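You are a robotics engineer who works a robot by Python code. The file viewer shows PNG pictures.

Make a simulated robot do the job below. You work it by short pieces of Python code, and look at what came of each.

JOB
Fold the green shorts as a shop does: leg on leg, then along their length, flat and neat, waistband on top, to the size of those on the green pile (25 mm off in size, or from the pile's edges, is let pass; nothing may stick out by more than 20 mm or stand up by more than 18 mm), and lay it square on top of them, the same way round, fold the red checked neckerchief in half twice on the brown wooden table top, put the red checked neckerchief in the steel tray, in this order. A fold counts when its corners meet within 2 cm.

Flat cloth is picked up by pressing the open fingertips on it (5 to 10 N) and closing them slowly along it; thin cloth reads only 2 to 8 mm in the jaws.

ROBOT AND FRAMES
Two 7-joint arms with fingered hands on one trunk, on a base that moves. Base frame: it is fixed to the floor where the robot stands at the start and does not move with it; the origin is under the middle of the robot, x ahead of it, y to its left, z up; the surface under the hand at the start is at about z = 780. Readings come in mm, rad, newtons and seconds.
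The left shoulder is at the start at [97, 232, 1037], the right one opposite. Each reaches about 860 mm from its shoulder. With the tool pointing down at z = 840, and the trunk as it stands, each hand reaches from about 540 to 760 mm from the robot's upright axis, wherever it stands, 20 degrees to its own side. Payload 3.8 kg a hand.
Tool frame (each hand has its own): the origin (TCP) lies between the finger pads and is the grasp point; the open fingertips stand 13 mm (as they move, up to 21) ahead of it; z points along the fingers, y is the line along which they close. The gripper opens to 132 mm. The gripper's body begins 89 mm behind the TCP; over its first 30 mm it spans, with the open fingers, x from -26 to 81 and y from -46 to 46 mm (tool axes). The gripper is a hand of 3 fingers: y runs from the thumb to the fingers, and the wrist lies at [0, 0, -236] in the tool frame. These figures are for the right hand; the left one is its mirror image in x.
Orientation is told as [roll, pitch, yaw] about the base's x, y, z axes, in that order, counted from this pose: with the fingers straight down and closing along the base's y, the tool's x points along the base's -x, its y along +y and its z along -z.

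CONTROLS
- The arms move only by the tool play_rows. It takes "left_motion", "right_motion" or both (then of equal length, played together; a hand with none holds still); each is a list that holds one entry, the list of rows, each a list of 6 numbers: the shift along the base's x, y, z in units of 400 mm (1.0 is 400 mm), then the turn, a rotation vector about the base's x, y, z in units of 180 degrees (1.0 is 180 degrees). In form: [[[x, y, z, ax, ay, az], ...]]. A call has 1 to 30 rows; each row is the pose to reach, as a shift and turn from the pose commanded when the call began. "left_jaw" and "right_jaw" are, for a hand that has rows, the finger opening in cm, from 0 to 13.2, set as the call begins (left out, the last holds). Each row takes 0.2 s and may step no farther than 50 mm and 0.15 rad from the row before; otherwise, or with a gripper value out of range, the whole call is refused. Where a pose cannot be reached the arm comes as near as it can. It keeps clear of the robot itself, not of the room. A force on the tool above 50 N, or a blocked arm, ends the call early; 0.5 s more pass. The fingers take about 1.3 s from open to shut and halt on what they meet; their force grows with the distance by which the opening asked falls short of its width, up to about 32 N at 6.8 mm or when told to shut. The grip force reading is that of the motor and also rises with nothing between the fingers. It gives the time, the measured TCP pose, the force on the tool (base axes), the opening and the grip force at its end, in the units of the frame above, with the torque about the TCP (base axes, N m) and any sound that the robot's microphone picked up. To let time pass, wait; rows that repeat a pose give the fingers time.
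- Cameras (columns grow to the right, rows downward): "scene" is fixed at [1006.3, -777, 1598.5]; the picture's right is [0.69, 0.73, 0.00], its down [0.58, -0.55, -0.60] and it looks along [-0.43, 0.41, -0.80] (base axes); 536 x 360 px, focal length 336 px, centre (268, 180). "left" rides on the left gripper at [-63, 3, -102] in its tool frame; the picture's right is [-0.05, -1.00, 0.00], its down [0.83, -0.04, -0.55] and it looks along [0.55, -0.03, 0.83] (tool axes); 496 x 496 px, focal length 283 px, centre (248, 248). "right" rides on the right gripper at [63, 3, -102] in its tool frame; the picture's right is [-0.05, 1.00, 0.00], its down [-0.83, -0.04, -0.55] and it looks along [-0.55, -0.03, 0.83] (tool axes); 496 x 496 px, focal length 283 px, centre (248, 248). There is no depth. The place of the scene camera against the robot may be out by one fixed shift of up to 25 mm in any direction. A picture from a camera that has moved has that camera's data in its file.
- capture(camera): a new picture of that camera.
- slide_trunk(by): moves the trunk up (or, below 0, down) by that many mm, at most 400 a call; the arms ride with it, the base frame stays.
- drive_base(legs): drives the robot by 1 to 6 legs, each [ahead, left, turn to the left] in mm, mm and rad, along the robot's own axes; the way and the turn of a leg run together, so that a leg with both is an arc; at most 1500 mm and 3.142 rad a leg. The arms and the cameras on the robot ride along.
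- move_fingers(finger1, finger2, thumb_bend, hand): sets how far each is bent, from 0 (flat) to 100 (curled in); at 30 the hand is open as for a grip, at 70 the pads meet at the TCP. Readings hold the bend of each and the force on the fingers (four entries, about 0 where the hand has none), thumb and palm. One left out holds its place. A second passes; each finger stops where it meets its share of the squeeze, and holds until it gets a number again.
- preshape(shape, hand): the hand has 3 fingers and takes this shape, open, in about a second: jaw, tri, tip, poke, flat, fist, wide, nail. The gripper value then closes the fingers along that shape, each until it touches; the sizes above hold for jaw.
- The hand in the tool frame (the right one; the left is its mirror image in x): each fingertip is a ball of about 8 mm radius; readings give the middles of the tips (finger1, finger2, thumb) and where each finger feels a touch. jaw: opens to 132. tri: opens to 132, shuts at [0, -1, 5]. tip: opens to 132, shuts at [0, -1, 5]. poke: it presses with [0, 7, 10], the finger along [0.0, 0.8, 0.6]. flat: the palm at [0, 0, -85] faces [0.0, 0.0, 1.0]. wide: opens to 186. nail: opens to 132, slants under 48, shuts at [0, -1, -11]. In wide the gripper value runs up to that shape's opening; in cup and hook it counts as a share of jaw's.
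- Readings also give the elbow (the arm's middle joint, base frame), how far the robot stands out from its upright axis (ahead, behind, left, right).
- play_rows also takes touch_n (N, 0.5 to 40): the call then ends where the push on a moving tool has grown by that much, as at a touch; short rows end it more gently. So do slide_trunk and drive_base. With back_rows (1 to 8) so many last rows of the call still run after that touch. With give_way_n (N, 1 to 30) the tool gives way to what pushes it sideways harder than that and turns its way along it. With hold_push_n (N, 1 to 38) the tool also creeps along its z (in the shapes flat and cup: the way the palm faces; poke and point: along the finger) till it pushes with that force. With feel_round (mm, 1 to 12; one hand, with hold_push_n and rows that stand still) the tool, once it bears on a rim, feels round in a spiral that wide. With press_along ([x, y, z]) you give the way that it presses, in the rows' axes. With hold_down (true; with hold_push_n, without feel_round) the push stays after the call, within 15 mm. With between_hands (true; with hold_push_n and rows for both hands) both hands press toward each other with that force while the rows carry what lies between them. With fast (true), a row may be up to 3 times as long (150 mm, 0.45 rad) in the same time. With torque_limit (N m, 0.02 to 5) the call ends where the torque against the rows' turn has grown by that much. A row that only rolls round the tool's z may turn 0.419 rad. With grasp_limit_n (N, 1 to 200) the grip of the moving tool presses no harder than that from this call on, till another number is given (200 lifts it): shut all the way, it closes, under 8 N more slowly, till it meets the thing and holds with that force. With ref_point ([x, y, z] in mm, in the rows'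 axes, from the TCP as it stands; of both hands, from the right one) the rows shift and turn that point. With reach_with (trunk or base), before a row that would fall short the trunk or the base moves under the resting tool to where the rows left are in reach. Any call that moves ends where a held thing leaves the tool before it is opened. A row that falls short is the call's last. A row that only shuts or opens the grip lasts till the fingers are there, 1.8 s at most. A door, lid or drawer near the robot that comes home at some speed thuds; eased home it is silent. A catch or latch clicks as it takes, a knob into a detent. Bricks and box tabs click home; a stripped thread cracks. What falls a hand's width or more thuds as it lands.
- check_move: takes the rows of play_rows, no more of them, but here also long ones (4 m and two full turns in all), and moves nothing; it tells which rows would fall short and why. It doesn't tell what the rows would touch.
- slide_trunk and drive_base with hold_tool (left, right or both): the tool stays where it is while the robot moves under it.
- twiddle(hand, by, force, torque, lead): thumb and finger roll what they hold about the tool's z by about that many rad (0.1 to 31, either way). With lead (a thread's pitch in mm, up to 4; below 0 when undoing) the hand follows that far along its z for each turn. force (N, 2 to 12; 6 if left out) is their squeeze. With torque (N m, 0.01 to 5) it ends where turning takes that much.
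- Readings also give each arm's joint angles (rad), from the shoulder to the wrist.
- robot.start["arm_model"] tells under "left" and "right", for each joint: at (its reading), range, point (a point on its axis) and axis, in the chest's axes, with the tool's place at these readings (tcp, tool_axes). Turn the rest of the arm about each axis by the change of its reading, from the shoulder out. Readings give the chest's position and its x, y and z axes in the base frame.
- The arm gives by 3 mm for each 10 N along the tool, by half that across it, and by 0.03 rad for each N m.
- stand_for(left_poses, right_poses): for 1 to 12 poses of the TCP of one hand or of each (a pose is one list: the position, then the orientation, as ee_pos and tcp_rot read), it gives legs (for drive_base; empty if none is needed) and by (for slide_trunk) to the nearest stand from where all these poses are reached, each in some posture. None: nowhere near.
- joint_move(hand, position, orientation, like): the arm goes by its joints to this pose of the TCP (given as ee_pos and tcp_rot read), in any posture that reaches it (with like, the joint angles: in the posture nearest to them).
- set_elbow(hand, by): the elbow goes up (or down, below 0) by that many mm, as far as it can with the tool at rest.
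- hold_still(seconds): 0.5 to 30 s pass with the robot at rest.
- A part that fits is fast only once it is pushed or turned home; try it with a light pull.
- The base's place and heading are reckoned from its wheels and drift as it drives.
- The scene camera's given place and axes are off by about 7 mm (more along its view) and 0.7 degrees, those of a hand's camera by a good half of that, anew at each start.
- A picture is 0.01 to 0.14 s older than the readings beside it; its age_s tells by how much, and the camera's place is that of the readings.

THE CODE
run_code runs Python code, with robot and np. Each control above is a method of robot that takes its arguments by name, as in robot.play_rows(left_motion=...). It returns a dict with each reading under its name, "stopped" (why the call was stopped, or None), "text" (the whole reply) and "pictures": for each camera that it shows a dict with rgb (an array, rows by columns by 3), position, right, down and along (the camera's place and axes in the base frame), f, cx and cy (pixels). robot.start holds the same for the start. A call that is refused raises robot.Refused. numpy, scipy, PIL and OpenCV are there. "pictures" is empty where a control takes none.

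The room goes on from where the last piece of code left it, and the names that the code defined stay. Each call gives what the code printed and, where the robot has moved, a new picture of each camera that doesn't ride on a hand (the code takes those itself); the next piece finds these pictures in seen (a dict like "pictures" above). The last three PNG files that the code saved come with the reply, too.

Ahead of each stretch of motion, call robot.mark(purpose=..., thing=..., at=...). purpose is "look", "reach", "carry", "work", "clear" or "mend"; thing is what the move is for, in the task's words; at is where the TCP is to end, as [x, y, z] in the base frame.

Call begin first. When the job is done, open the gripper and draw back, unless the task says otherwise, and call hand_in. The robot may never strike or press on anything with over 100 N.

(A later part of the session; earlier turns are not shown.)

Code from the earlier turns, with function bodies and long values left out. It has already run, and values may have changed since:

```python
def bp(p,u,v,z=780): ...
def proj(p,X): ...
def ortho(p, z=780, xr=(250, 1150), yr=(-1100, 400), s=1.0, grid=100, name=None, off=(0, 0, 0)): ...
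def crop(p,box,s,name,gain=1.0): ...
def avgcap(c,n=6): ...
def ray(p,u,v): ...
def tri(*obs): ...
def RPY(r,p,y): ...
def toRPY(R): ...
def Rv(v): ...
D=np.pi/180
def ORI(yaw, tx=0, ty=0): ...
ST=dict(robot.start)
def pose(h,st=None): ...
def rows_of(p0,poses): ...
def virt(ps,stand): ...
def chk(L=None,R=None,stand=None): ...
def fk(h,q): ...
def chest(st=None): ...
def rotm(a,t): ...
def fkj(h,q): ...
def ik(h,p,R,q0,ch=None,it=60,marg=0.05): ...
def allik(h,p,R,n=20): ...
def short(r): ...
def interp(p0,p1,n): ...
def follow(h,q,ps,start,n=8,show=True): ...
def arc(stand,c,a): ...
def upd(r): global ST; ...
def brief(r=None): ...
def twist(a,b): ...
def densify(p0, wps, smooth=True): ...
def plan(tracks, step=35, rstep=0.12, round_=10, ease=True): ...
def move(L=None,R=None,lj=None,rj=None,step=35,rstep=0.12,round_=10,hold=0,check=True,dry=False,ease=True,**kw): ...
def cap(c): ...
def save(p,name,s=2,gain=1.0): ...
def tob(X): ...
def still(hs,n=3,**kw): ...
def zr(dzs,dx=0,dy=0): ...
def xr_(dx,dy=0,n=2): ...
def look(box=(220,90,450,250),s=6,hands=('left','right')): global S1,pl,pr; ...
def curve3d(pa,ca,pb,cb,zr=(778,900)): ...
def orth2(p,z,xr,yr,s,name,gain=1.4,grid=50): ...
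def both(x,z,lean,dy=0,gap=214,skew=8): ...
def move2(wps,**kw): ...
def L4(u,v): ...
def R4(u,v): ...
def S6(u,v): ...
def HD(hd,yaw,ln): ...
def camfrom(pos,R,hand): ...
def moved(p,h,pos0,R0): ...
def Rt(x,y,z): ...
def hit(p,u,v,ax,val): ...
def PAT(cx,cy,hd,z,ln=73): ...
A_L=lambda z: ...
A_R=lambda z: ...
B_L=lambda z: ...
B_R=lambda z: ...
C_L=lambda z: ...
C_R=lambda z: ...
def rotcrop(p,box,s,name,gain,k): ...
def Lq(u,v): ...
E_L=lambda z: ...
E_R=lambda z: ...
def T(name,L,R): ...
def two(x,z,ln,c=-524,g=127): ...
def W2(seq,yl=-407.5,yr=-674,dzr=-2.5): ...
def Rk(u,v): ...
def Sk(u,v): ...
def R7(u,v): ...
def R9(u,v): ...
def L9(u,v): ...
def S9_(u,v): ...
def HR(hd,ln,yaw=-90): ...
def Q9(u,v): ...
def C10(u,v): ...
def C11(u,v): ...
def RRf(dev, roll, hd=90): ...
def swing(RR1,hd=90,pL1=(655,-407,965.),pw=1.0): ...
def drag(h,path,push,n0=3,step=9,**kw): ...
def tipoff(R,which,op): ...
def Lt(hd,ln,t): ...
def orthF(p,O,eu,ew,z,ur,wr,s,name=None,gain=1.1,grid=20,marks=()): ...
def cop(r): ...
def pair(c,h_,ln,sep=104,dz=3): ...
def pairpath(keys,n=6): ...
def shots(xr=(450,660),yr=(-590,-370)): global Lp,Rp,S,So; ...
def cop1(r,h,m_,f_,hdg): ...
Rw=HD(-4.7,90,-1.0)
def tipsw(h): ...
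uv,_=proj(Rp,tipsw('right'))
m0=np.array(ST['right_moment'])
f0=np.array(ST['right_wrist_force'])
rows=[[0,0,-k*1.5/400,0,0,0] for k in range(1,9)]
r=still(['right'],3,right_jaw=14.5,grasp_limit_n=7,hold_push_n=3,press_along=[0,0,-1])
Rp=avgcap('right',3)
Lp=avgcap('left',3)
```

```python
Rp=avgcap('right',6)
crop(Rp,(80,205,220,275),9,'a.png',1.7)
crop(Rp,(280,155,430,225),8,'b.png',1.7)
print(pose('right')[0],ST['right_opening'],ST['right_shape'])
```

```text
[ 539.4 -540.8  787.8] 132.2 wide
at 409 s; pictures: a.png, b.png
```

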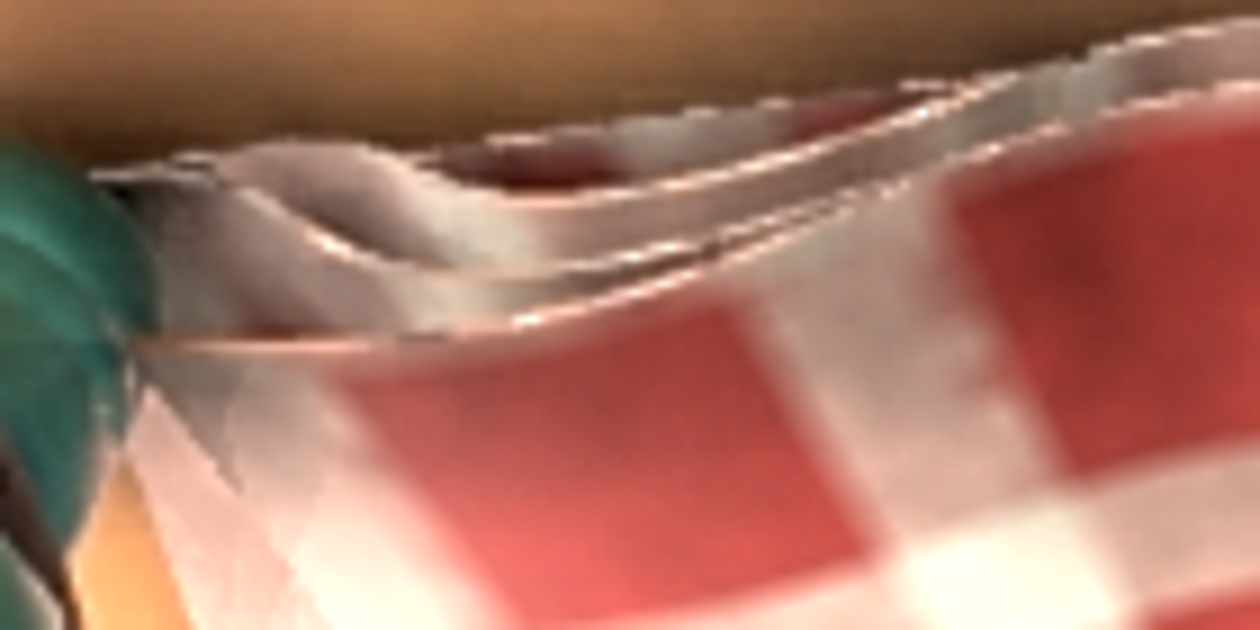

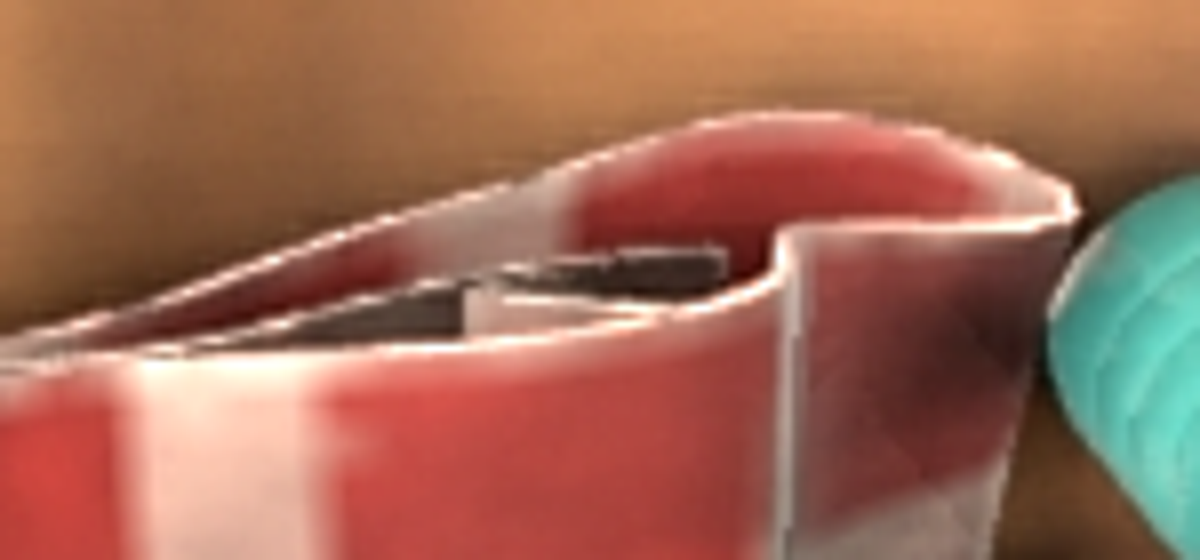

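```python
robot.mark(purpose='clear',thing='red checked neckerchief',at=[539,-541,812])
rows=[[0,0,z/400,0,0,0] for z in (2,5,9,15,21,25)]
r=upd(robot.play_rows(right_motion=[rows],grasp_limit_n=15)); brief(r)
shots()
```

```text
stopped: stopped in row 6 (right hand): the held thing left the tool; the commanded pose is now the measured one | t 410.8 []
left [525.2, -418.9, 808.8] [  0.7  -0.2 102.9] F [3.1, -0.9, 3.2] open 102.3 gf 0.0 ff [0.1, 0.0, 0.1, 0.1, 0.0, 0.1] q [ 2.05  0.99 -1.39  1.58 -1.46  1.51  1.26]
right [538.9, -541.6, 802.0] [ 1.  -0.2 85.3] F [0.0, 0.0, 0.0] open 139.9 gf 0.1 ff [0.0, 0.1, 0.0, 0.0, 0.0, 0.0] q [ 2.08  0.6  -1.32  1.27 -1.53  1.57  1.22]
base [-30.9, -559.6, 0.019] chest [17.2, -554.1, 1026.2]
at 411 s; pictures: scene, r.png, l.png, s.png
```

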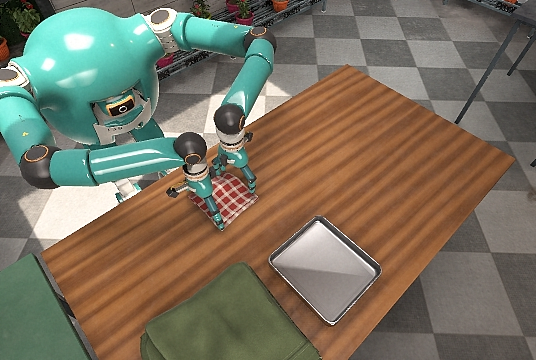

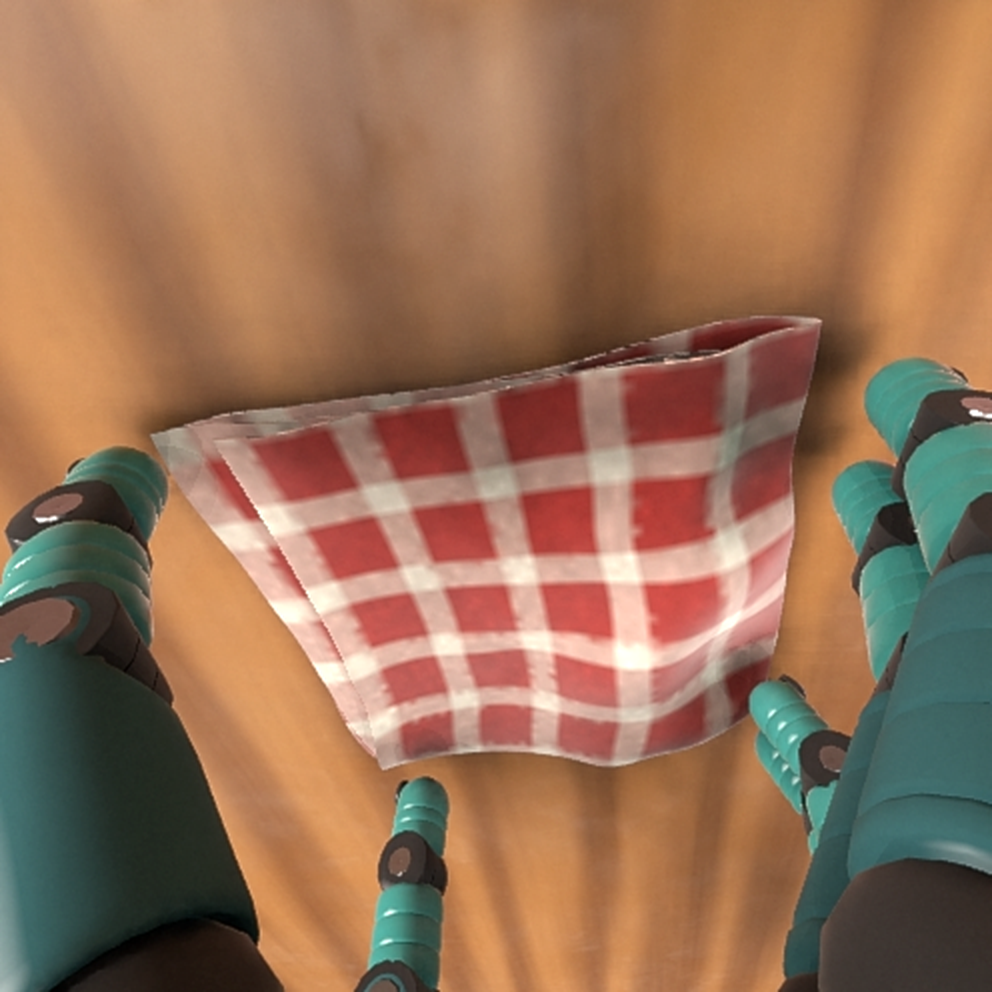

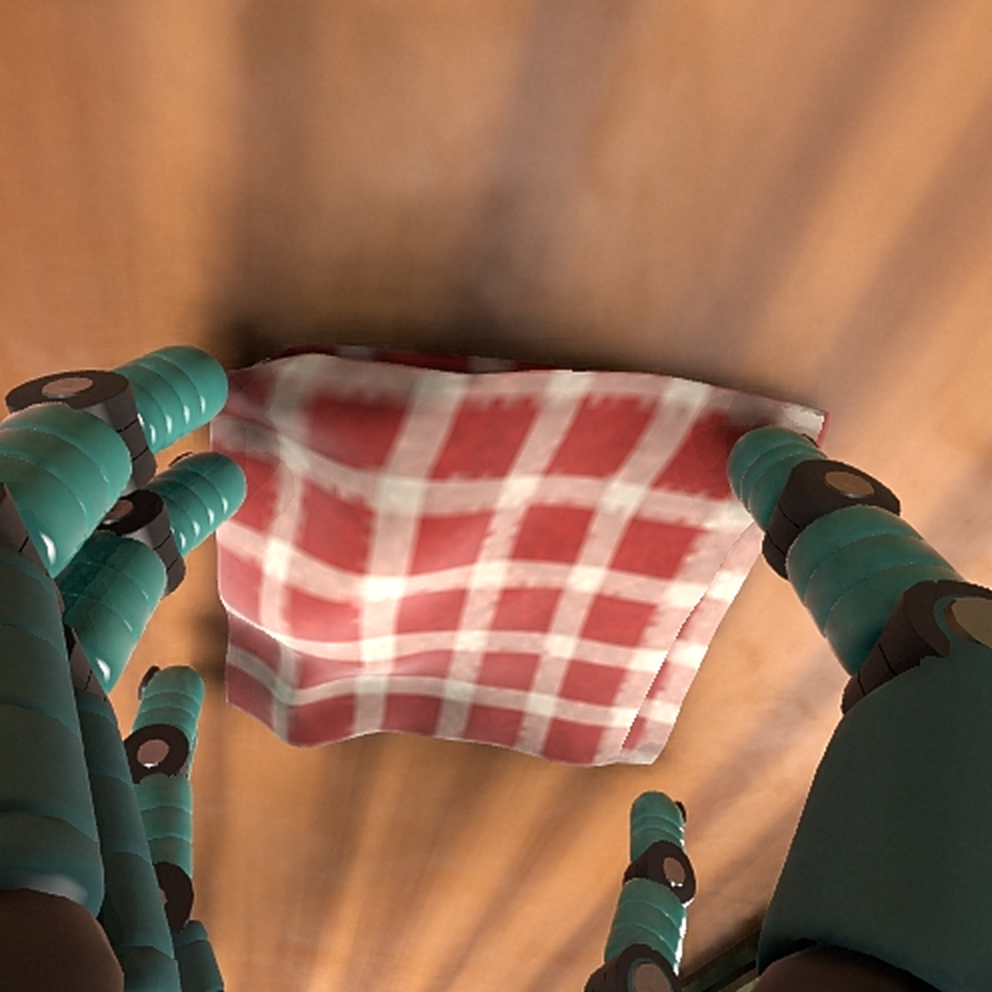

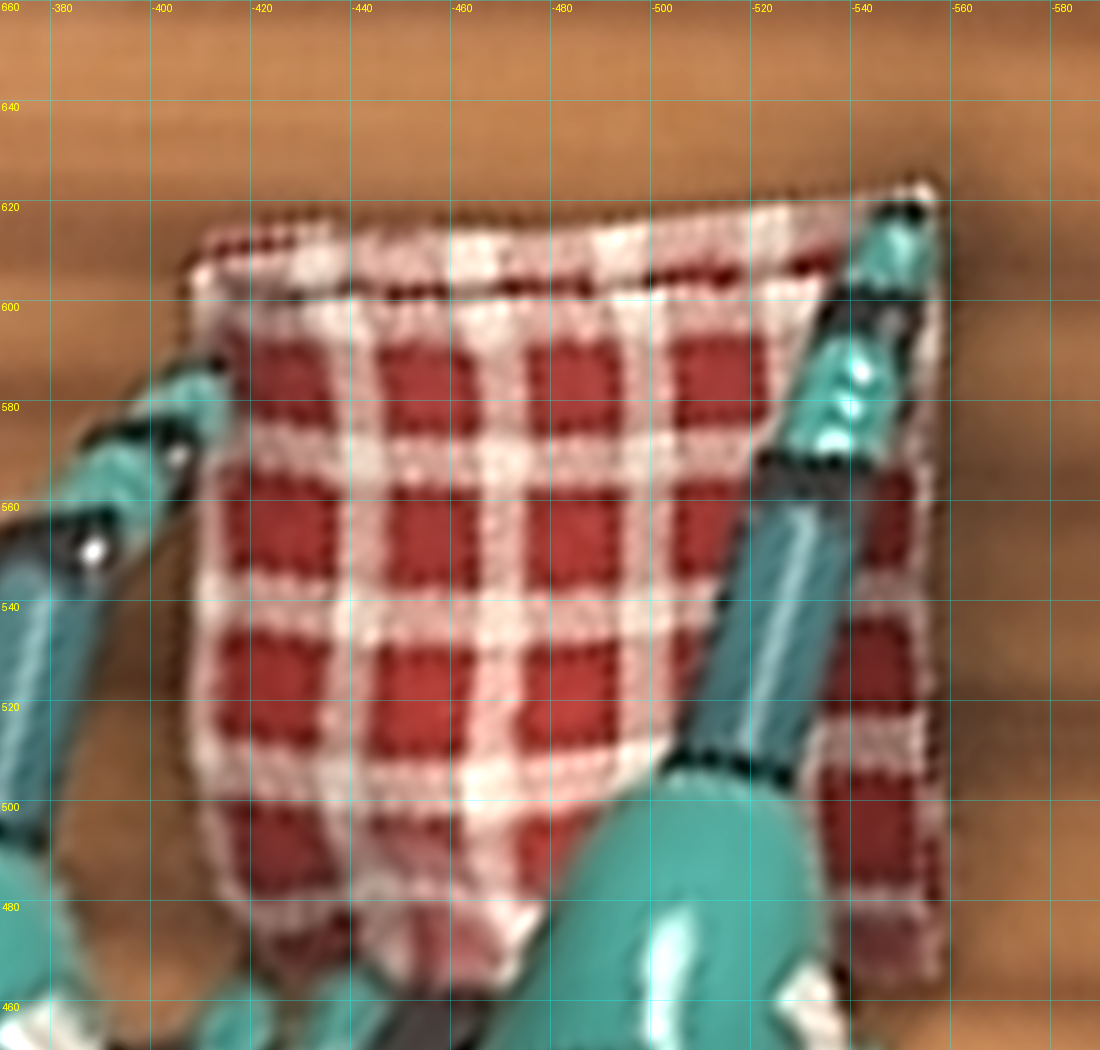

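```python
Rp=avgcap('right',8); Lp=avgcap('left',8)
crop(Rp,(65,190,185,260),10,'a.png',1.3)
crop(Rp,(280,145,420,205),9,'b.png',1.7)
crop(Lp,(280,335,360,395),14,'c.png',1.1)
```

```text
at 411 s; pictures: a.png, b.png, c.png
```

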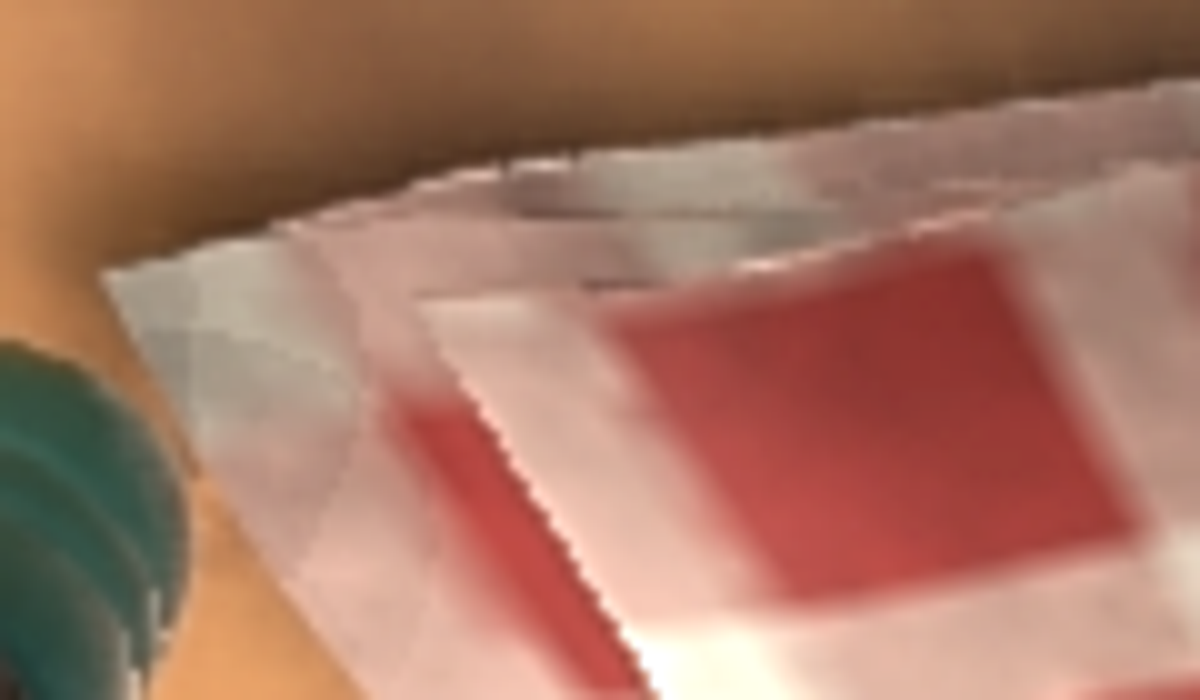

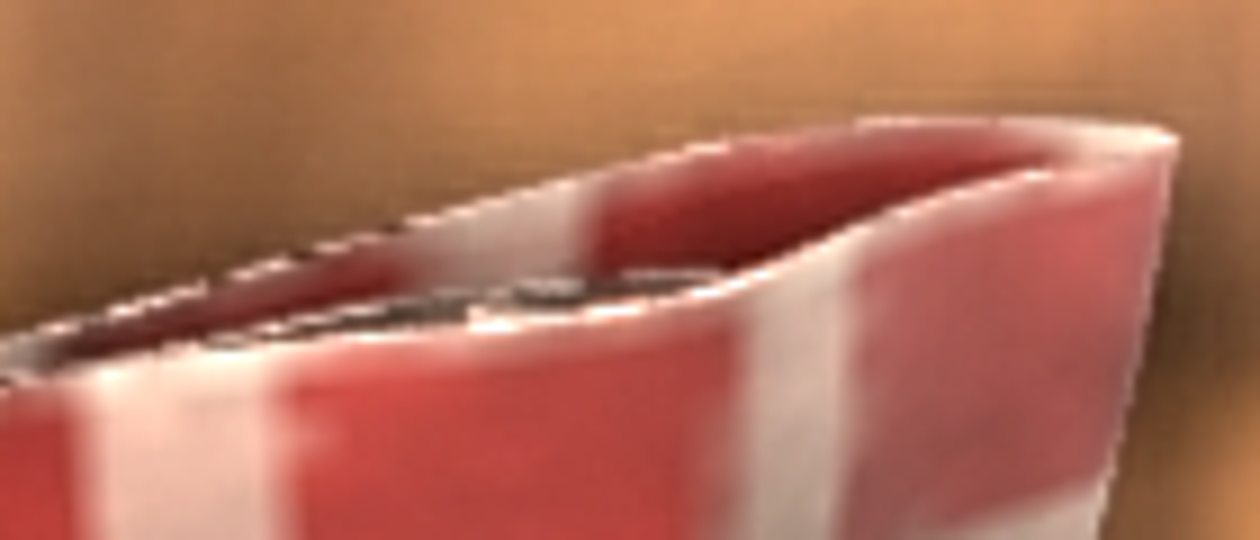

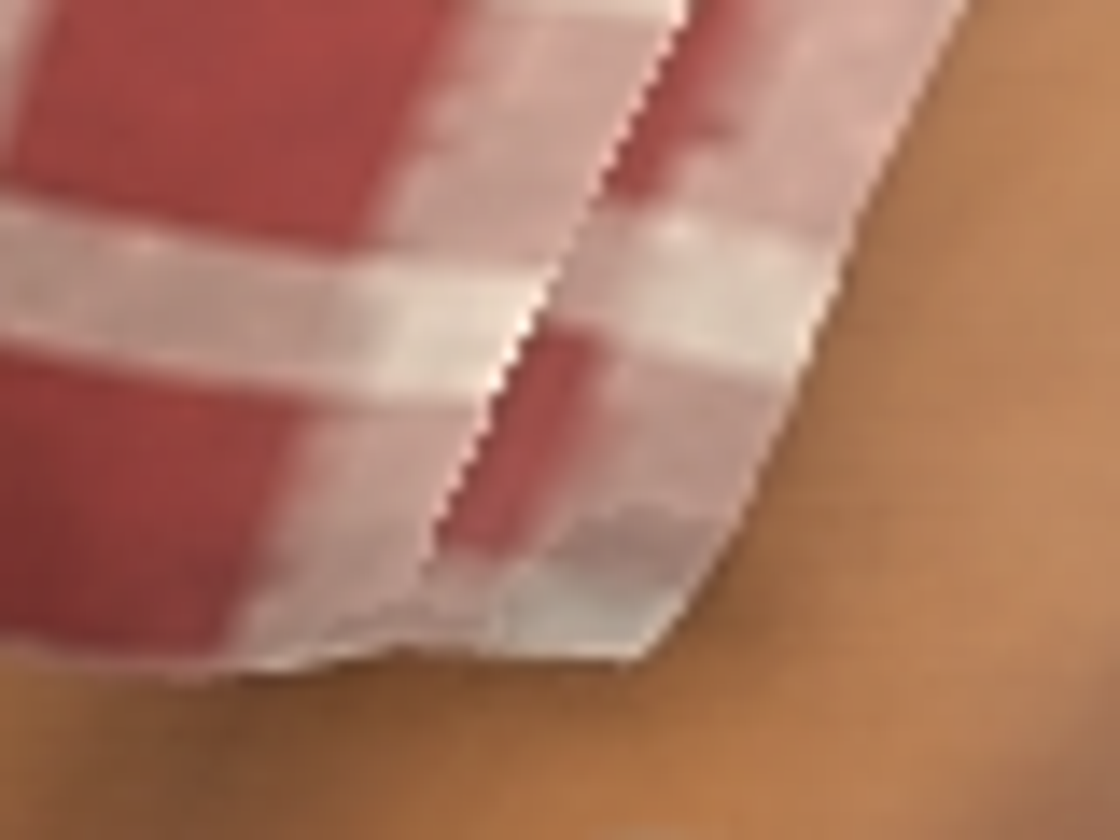

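```python
A=tri((Rp,75,217.3),(Lp,325.4,382.3)); B=tri((Rp,106.2,219.7),(Lp,308.2,379.6)); print(A,B,np.linalg.norm(A[0]-B[0]))
for z1,z2 in [(779,782),(779,785)]:
    a=bp(Rp,75,217.3,z1);b=bp(Rp,106.2,219.7,z2);print(a.round(1),b.round(1),np.linalg.norm(a-b))
    a=bp(Lp,325.4,382.3,z1+3);b=bp(Lp,308.2,379.6,z2+3);print(a.round(1),b.round(1),np.linalg.norm(a-b))
am=robot.start['arm_model']
for h in ('left','right'):
    print(h,ST[h+'_joint angles'])
    print(am[h] if not isinstance(am[h],dict) else {k:(v if k!='joints' else [j['range'] for j in v]) for k,v in am[h].items()})
print(ST["left joints allow a turn about the tool's z of"],ST["right joints allow a turn about the tool's z of"])
```

```text
(array([ 625.3, -550.6,  778.5]), [1.7, 1.7]) (array([ 609.2, -548.2,  780.7]), [1.5, 1.5]) 16.425894191793553
[ 622.9 -551.3  779. ] [ 606.7 -549.3  782. ] 16.634573200062565
[ 624.5 -546.9  782. ] [ 607.8 -543.1  785. ] 17.441326238923047
[ 622.9 -551.3  779. ] [ 604.8 -550.7  785. ] 19.041695443856735
[ 624.5 -546.9  782. ] [ 605.4 -538.7  788. ] 21.635125753522974
left [2.049, 0.988, -1.386, 1.585, -1.461, 1.513, 1.26]
{'at': [2.39354, 0.51993, -1.17286, 1.4029, -1.29172, 1.8045, -0.10175], 'range': [[-1.15192, 2.96706], [-0.40143, 2.56563], [-2.56563, 2.56563], [0.03491, 2.51327], [-2.86234, 2.86234], [-2.00713, 2.00713], [-3.00197, 3.00197]], 'point': [[20.0, 173.9, 0.0], [33.9, 232.5, 33.8], [98.1, 232.2, 106.1], [243.5, 202.5, 278.7], [260.3, 115.1, 323.6], [253.4, -80.7, 374.2], [281.6, -80.8, 327.0]], 'axis': [[0.0, -0.9553, -0.2955], [-0.733, -0.201, 0.6498], [-0.6638, 0.003, -0.7479], [0.7333, -0.1943, -0.6516], [0.0343, 0.9676, -0.25], [0.8548, 0.1012, 0.509], [-0.5117, 0.0008, 0.8592]], 'slides': [False, False, False, False, False, False, False], 'tcp': [374.3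, -80.9, 171.2], 'tool_axes': [[-0.8592, 0.0003, -0.5117], [0.0007, 1.0, -0.0005], [0.5117, -0.0008, -0.8592]]}
right [2.075, 0.6, -1.323, 1.272, -1.527, 1.567, 1.222]
{'at': [0.94335, 2.18742, 0.26686, 1.92999, 2.38098, -1.91864, -0.83287], 'range': [[-1.15192, 2.96706], [-0.40143, 2.56563], [-2.56563, 2.56563], [0.03491, 2.51327], [-2.86234, 2.86234], [-2.00713, 2.00713], [-3.00197, 3.00197]], 'point': [[20.0, -173.9, 0.0], [36.5, -240.4, 8.0], [12.1, -323.0, 52.1], [-34.0, -505.3, 180.4], [3.6, -465.2, 263.6], [90.4, -337.7, 394.6], [118.4, -337.8, 347.2]], 'axis': [[0.0, -0.9553, 0.2955], [-0.5871, -0.2392, -0.7734], [-0.2521, -0.8538, 0.4555], [-0.8969, 0.3829, 0.2214], [0.4288, 0.6303, 0.6472], [0.5751, -0.743, 0.3425], [0.5088, -0.0031, -0.8609]], 'slides': [False, False, False, False, False, False, False], 'tcp': [210.7, -338.4, 191.1], 'tool_axes': [[-0.8609, 0.0047, -0.5088], [0.0056, 1.0, -0.0003], [0.5088, -0.0031, -0.8609]]}
[4.189, -1.745] [1.745, -4.189]
at 411 s; pictures: none, as the robot has not moved
```

```python
def pair2(c,h_,ln,sep=104,dz=3,roll=0,lnR=None):
    u_=np.array([np.cos(h_*D),np.sin(h_*D),0]); w_=np.array([u_[1],-u_[0],0]); c=np.array(c,float)
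    RL=Rv(-u_*roll*D)@HD(h_,90,ln); RR=Rv(u_*roll*D)@HD(h_,90,ln if lnR is None else lnR)
    return (c-w_*sep/2+[0,0,dz/2],RL),(c+w_*sep/2-[0,0,dz/2],RR)
for stand in [(-31,-430,0.0),(-31,-560,0.019)]:
  for roll in (0,4):
    keys=[((533,-480,830),0),((533,-490,830),-30),((533,-494,830),-60),((533,-494,830),-90),((533,-494,793),-90),((490,-473,793),-60),((450,-452,793),-30),((406,-430,793),0)]
    P=[pair2(c,h,0,102,roll=roll) for c,h in keys]
    c=chk([p[0] for p in P],[p[1] for p in P],stand)
    print(stand,roll,short(c)[:700]);print()
# table edge and packet corners by each camera
S=avgcap('scene',10);So=dict(S); So['position']=np.array(S['position'])+[18,14,0]
orth2(So,780,(300,1020),(-640,-280),1.6,'s.png',1.1,40)
orth2(Lp,783,(440,640),(-580,-380),5,'l.png',1.2,10)
orth2(Rp,781,(440,640),(-580,-380),5,'r.png',1.2,10)
```

```text
(-31, -430, 0.0) 0 every row is in reach

(-31, -430, 0.0) 4 every row is in reach

(-31, -560, 0.019) 0 every row is in reach

(-31, -560, 0.019) 4 every row is in reach
at 411 s; pictures: scene, s.png, l.png, r.png
```

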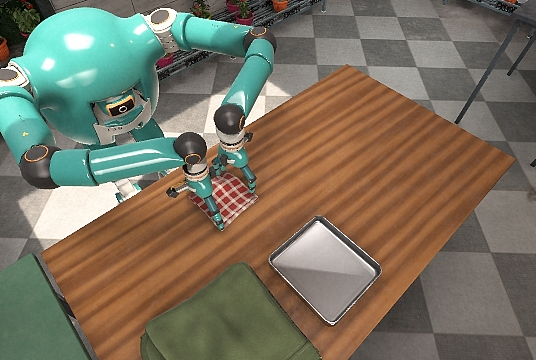

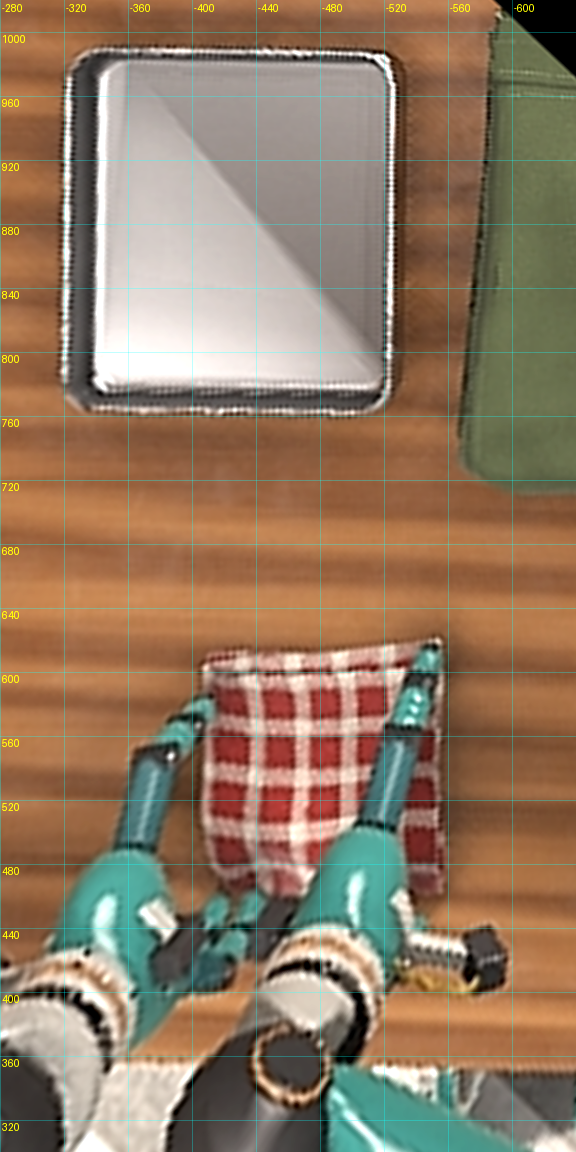

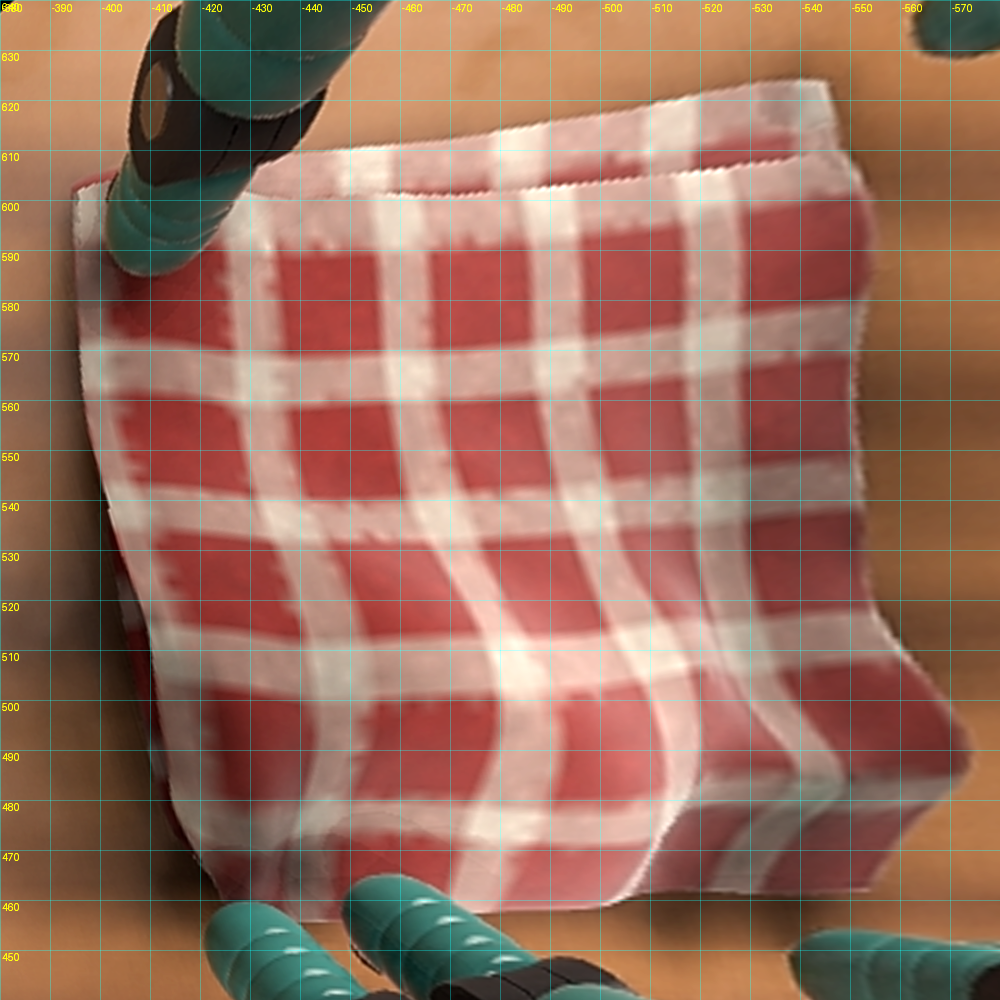

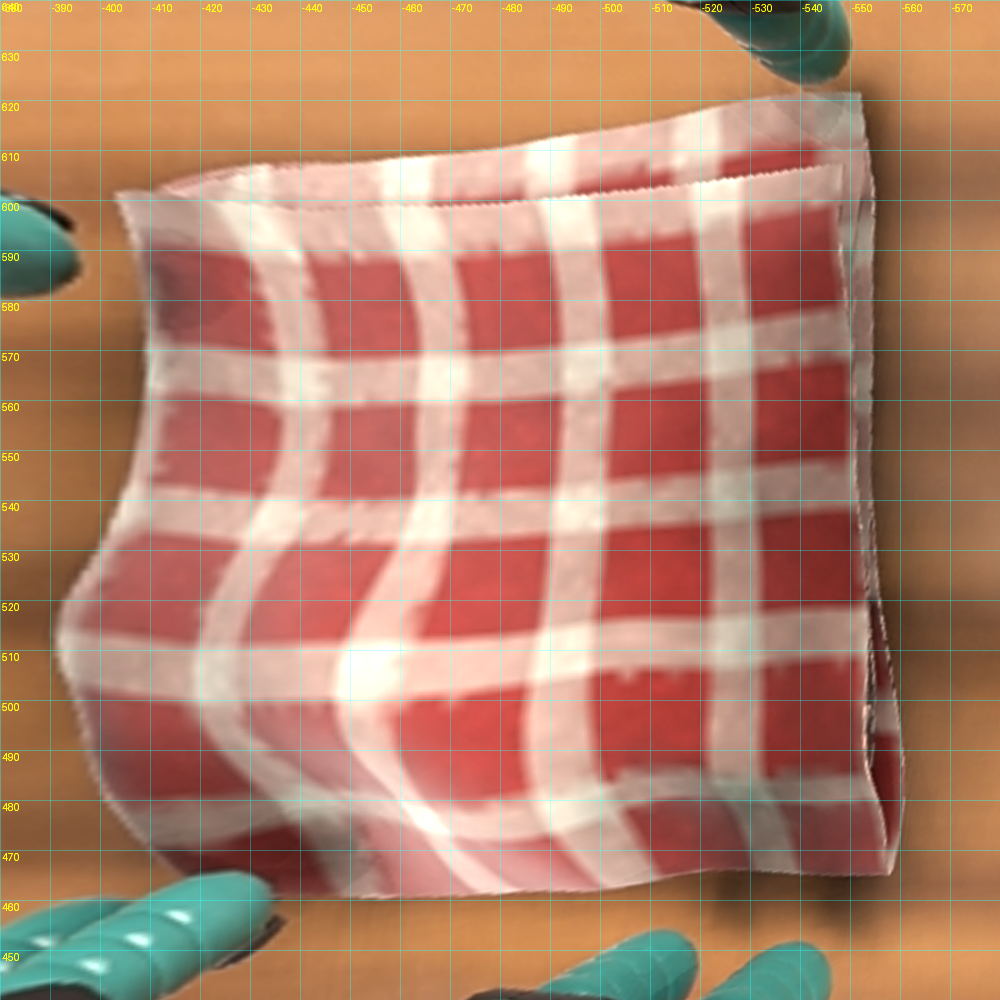

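```python
robot.mark(purpose='reach',thing='red checked neckerchief',at=[583,-485,815])
def pp(c,h_,sep,off=(2,9,2.5),lL=-0.2,lR=-1.5):
    u_=np.array([np.cos(h_*D),np.sin(h_*D),0]); w_=np.array([u_[1],-u_[0],0]); c=np.array(c,float)
    return (c-w_*sep/2+off,HD(h_,90,lL)),(c+w_*sep/2,HD(h_,90,lR))
r=move(L=[((527,-421,832),HD(8,90,0))],R=[((538,-541,832),HD(-8,90,-1))],lj=5.6,step=25)
r=upd(robot.preshape(shape='jaw',hand='right'))
P=[pp((533,-486,832),-30,108),pp((533,-492,830),-60,104),pp((536,-494,826),-90,98)]
r=move(L=[p[0] for p in P],R=[p[1] for p in P],rj=5.6,step=30,rstep=0.14)
print(tipsw('left'),tipsw('right'))
shots()
```

```text
stopped: None | t 411.6 []
left [527.0, -420.7, 832.1] [ 0.1  0.  98. ] F [2.7, -0.7, 3.0] open 72.4 gf 0.1 ff [0.1, 0.1, 0.0, 0.1, 0.0, 0.0] q [ 2.08  0.99 -1.36  1.58 -1.44  1.55  1.18]
right [537.9, -540.8, 831.0] [ 1.  -0.2 81.9] F [-0.1, 0.1, -0.2] open 141.2 gf 0.1 ff [0.0, 0.1, 0.1, 0.0, 0.0, 0.1] q [ 2.12  0.61 -1.3   1.27 -1.5   1.61  1.28]
base [-31.0, -559.6, 0.019] chest [17.2, -554.0, 1026.2]
stopped: None | t 415.7 []
left [587.7, -485.9, 829.0] [ 0.   0.2 -0.3] F [-0.3, 0.0, 0.0] open 56.8 gf 0.1 ff [0.1, 0.0, 0.0, 0.0, 0.0, 0.1] q [ 2.1   0.69 -1.32  1.14 -1.51  1.61 -0.68]
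right [486.9, -494.1, 826.7] [1.3 0.2 0.2] F [-1.5, -0.1, -1.1] open 55.9 gf 0.1 ff [0.1, 0.0, 0.0, 0.0, 0.0, 0.1] q [ 2.14  0.56 -1.33  1.41 -1.49  1.56  2.91]
base [-31.0, -559.6, 0.019] chest [17.1, -554.1, 1026.2]
[[ 599.4 -449.6  823.9]
 [ 576.4 -449.3  824.1]
 [ 587.8 -523.9  825.2]] [[ 474.8 -458.2  822.3]
 [ 500.2 -458.2  822.9]
 [ 487.  -529.7  822. ]]
at 416 s; pictures: scene, r.png, l.png, s.png
```

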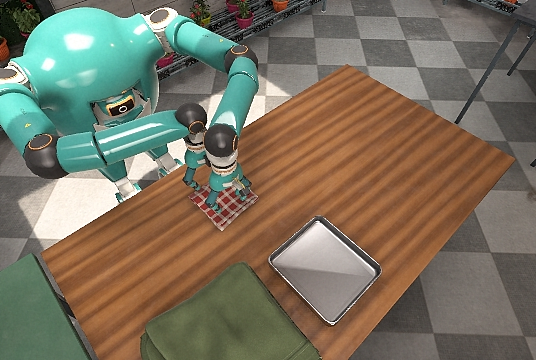

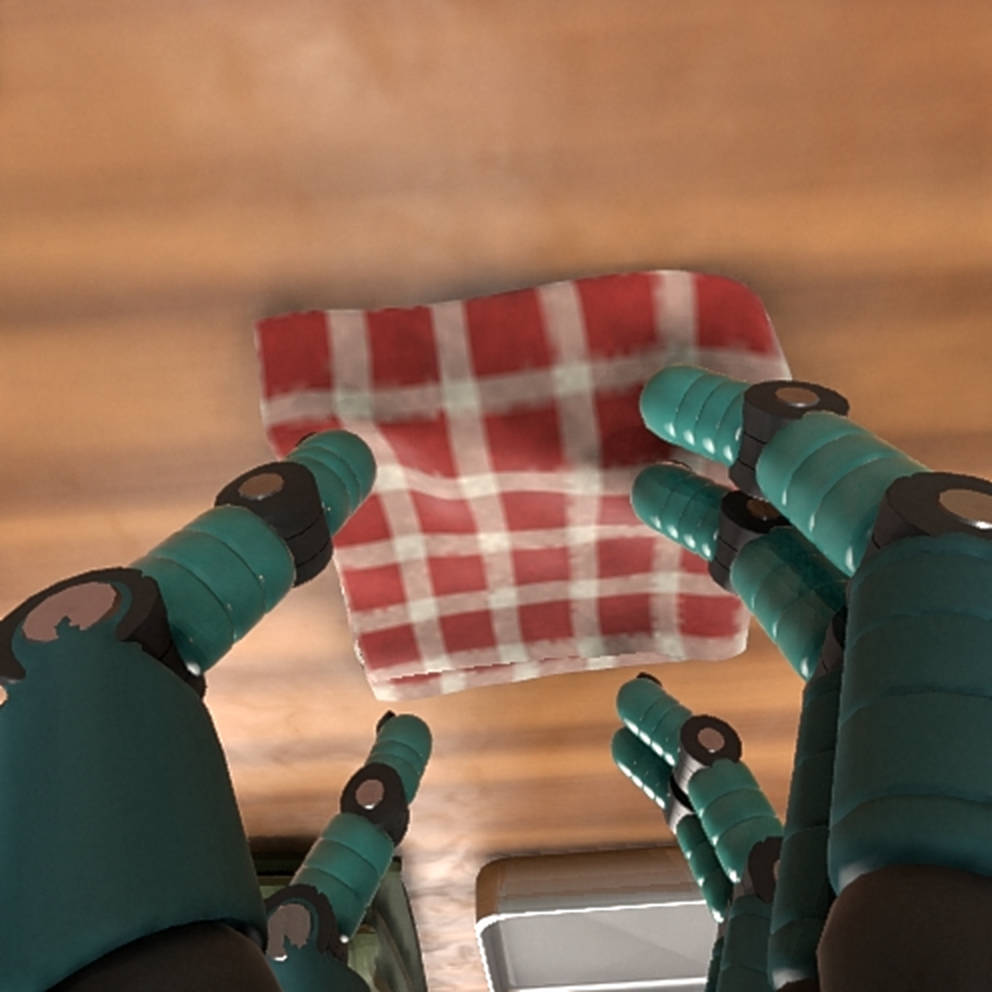

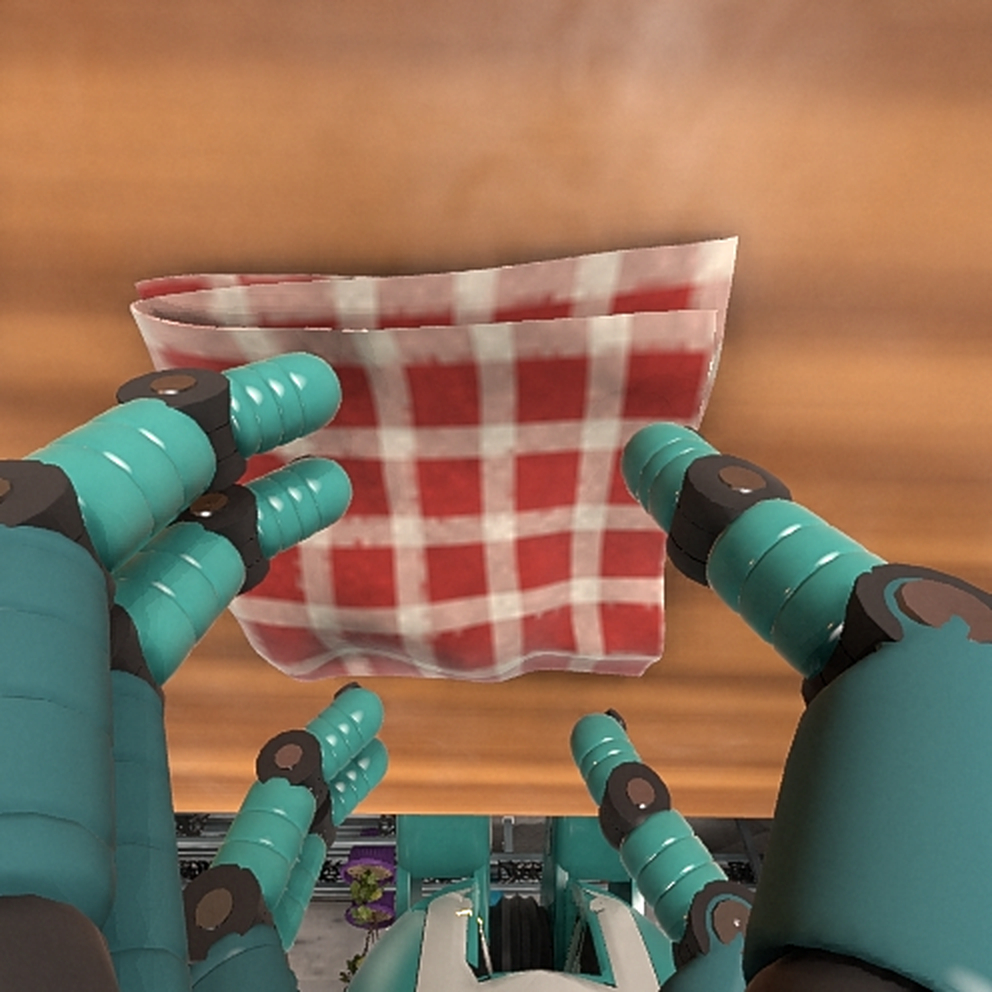

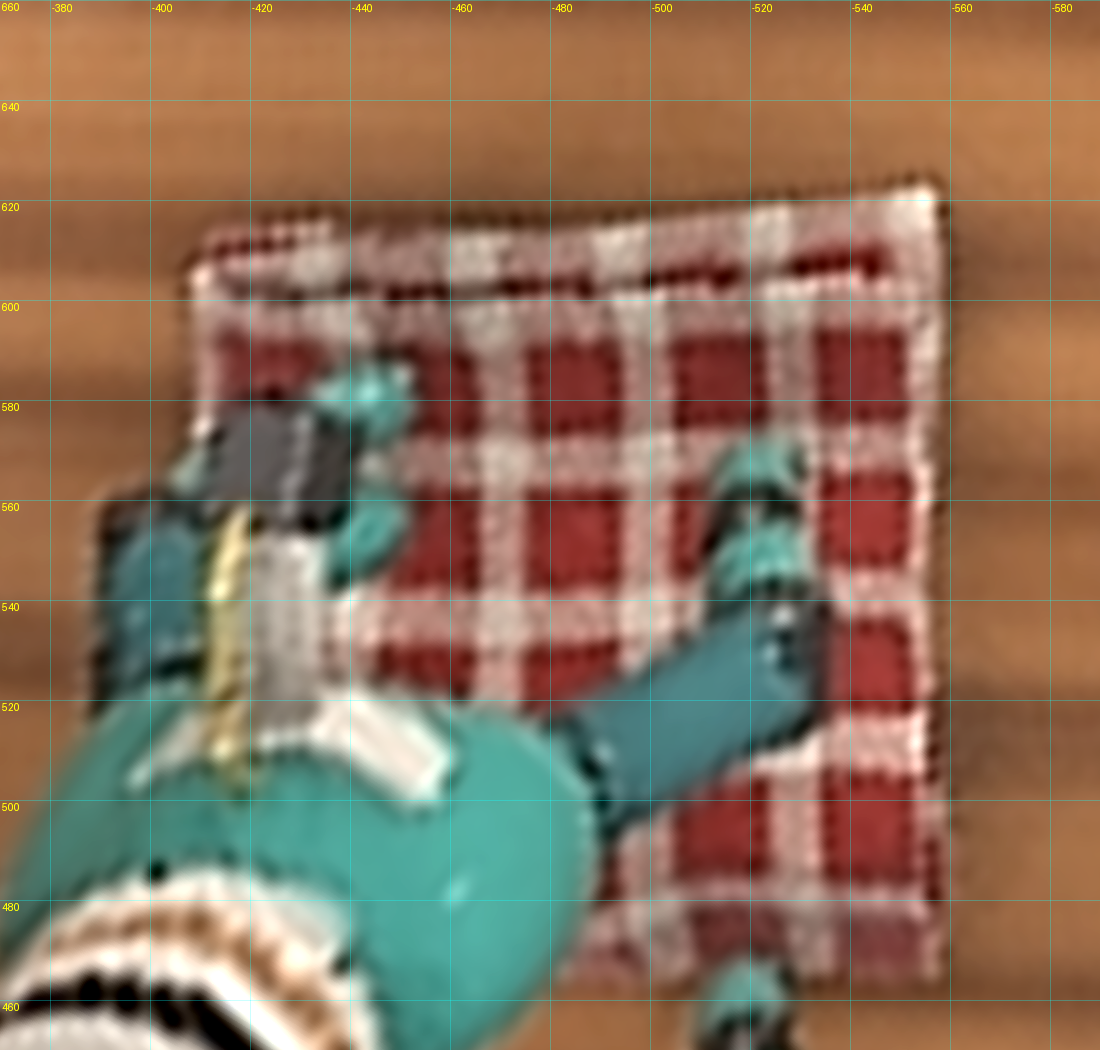

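```python
for u,v in [(95,406.5),(250,407.5),(380,409)]: print('edge',bp(Lp,u,v,780).round(1))
for nm,u,v,z in [('LL',369,118,781),('TL',358,155,785),('D',66,154,787),('Dlow',68,143,782)]: print(nm,bp(Lp,u,v,z).round(1))
for nm,u,v,z in [('E',127,160,781),('C',372,145,783),('LL',189,350,779),('D',372,325,784)]: print(nm,bp(Rp,u,v,z).round(1))
print('LL',tri((Lp,369,118),(Rp,189,350)))
orth2(Lp,784,(440,640),(-580,-380),5,'l.png',1.2,10)
orth2(Rp,783,(440,640),(-580,-380),5,'r.png',1.2,10)
```

```text
edge [ 344.8 -340.   780. ]
edge [ 350.3 -499.8  780. ]
edge [ 353.7 -635.1  780. ]
LL [ 628.9 -543.7  781. ]
TL [ 612.1 -541.4  785. ]
D [ 606.2 -394.4  787. ]
Dlow [ 610.3 -394.   782. ]
E [ 464.6 -554.   781. ]
C [ 463.4 -429.3  783. ]
LL [ 621.8 -548.1  779. ]
D [ 596.5 -404.1  784. ]
LL (array([ 627.8, -548.3,  773.8]), [1.6, 1.6])
at 416 s; pictures: l.png, r.png
```

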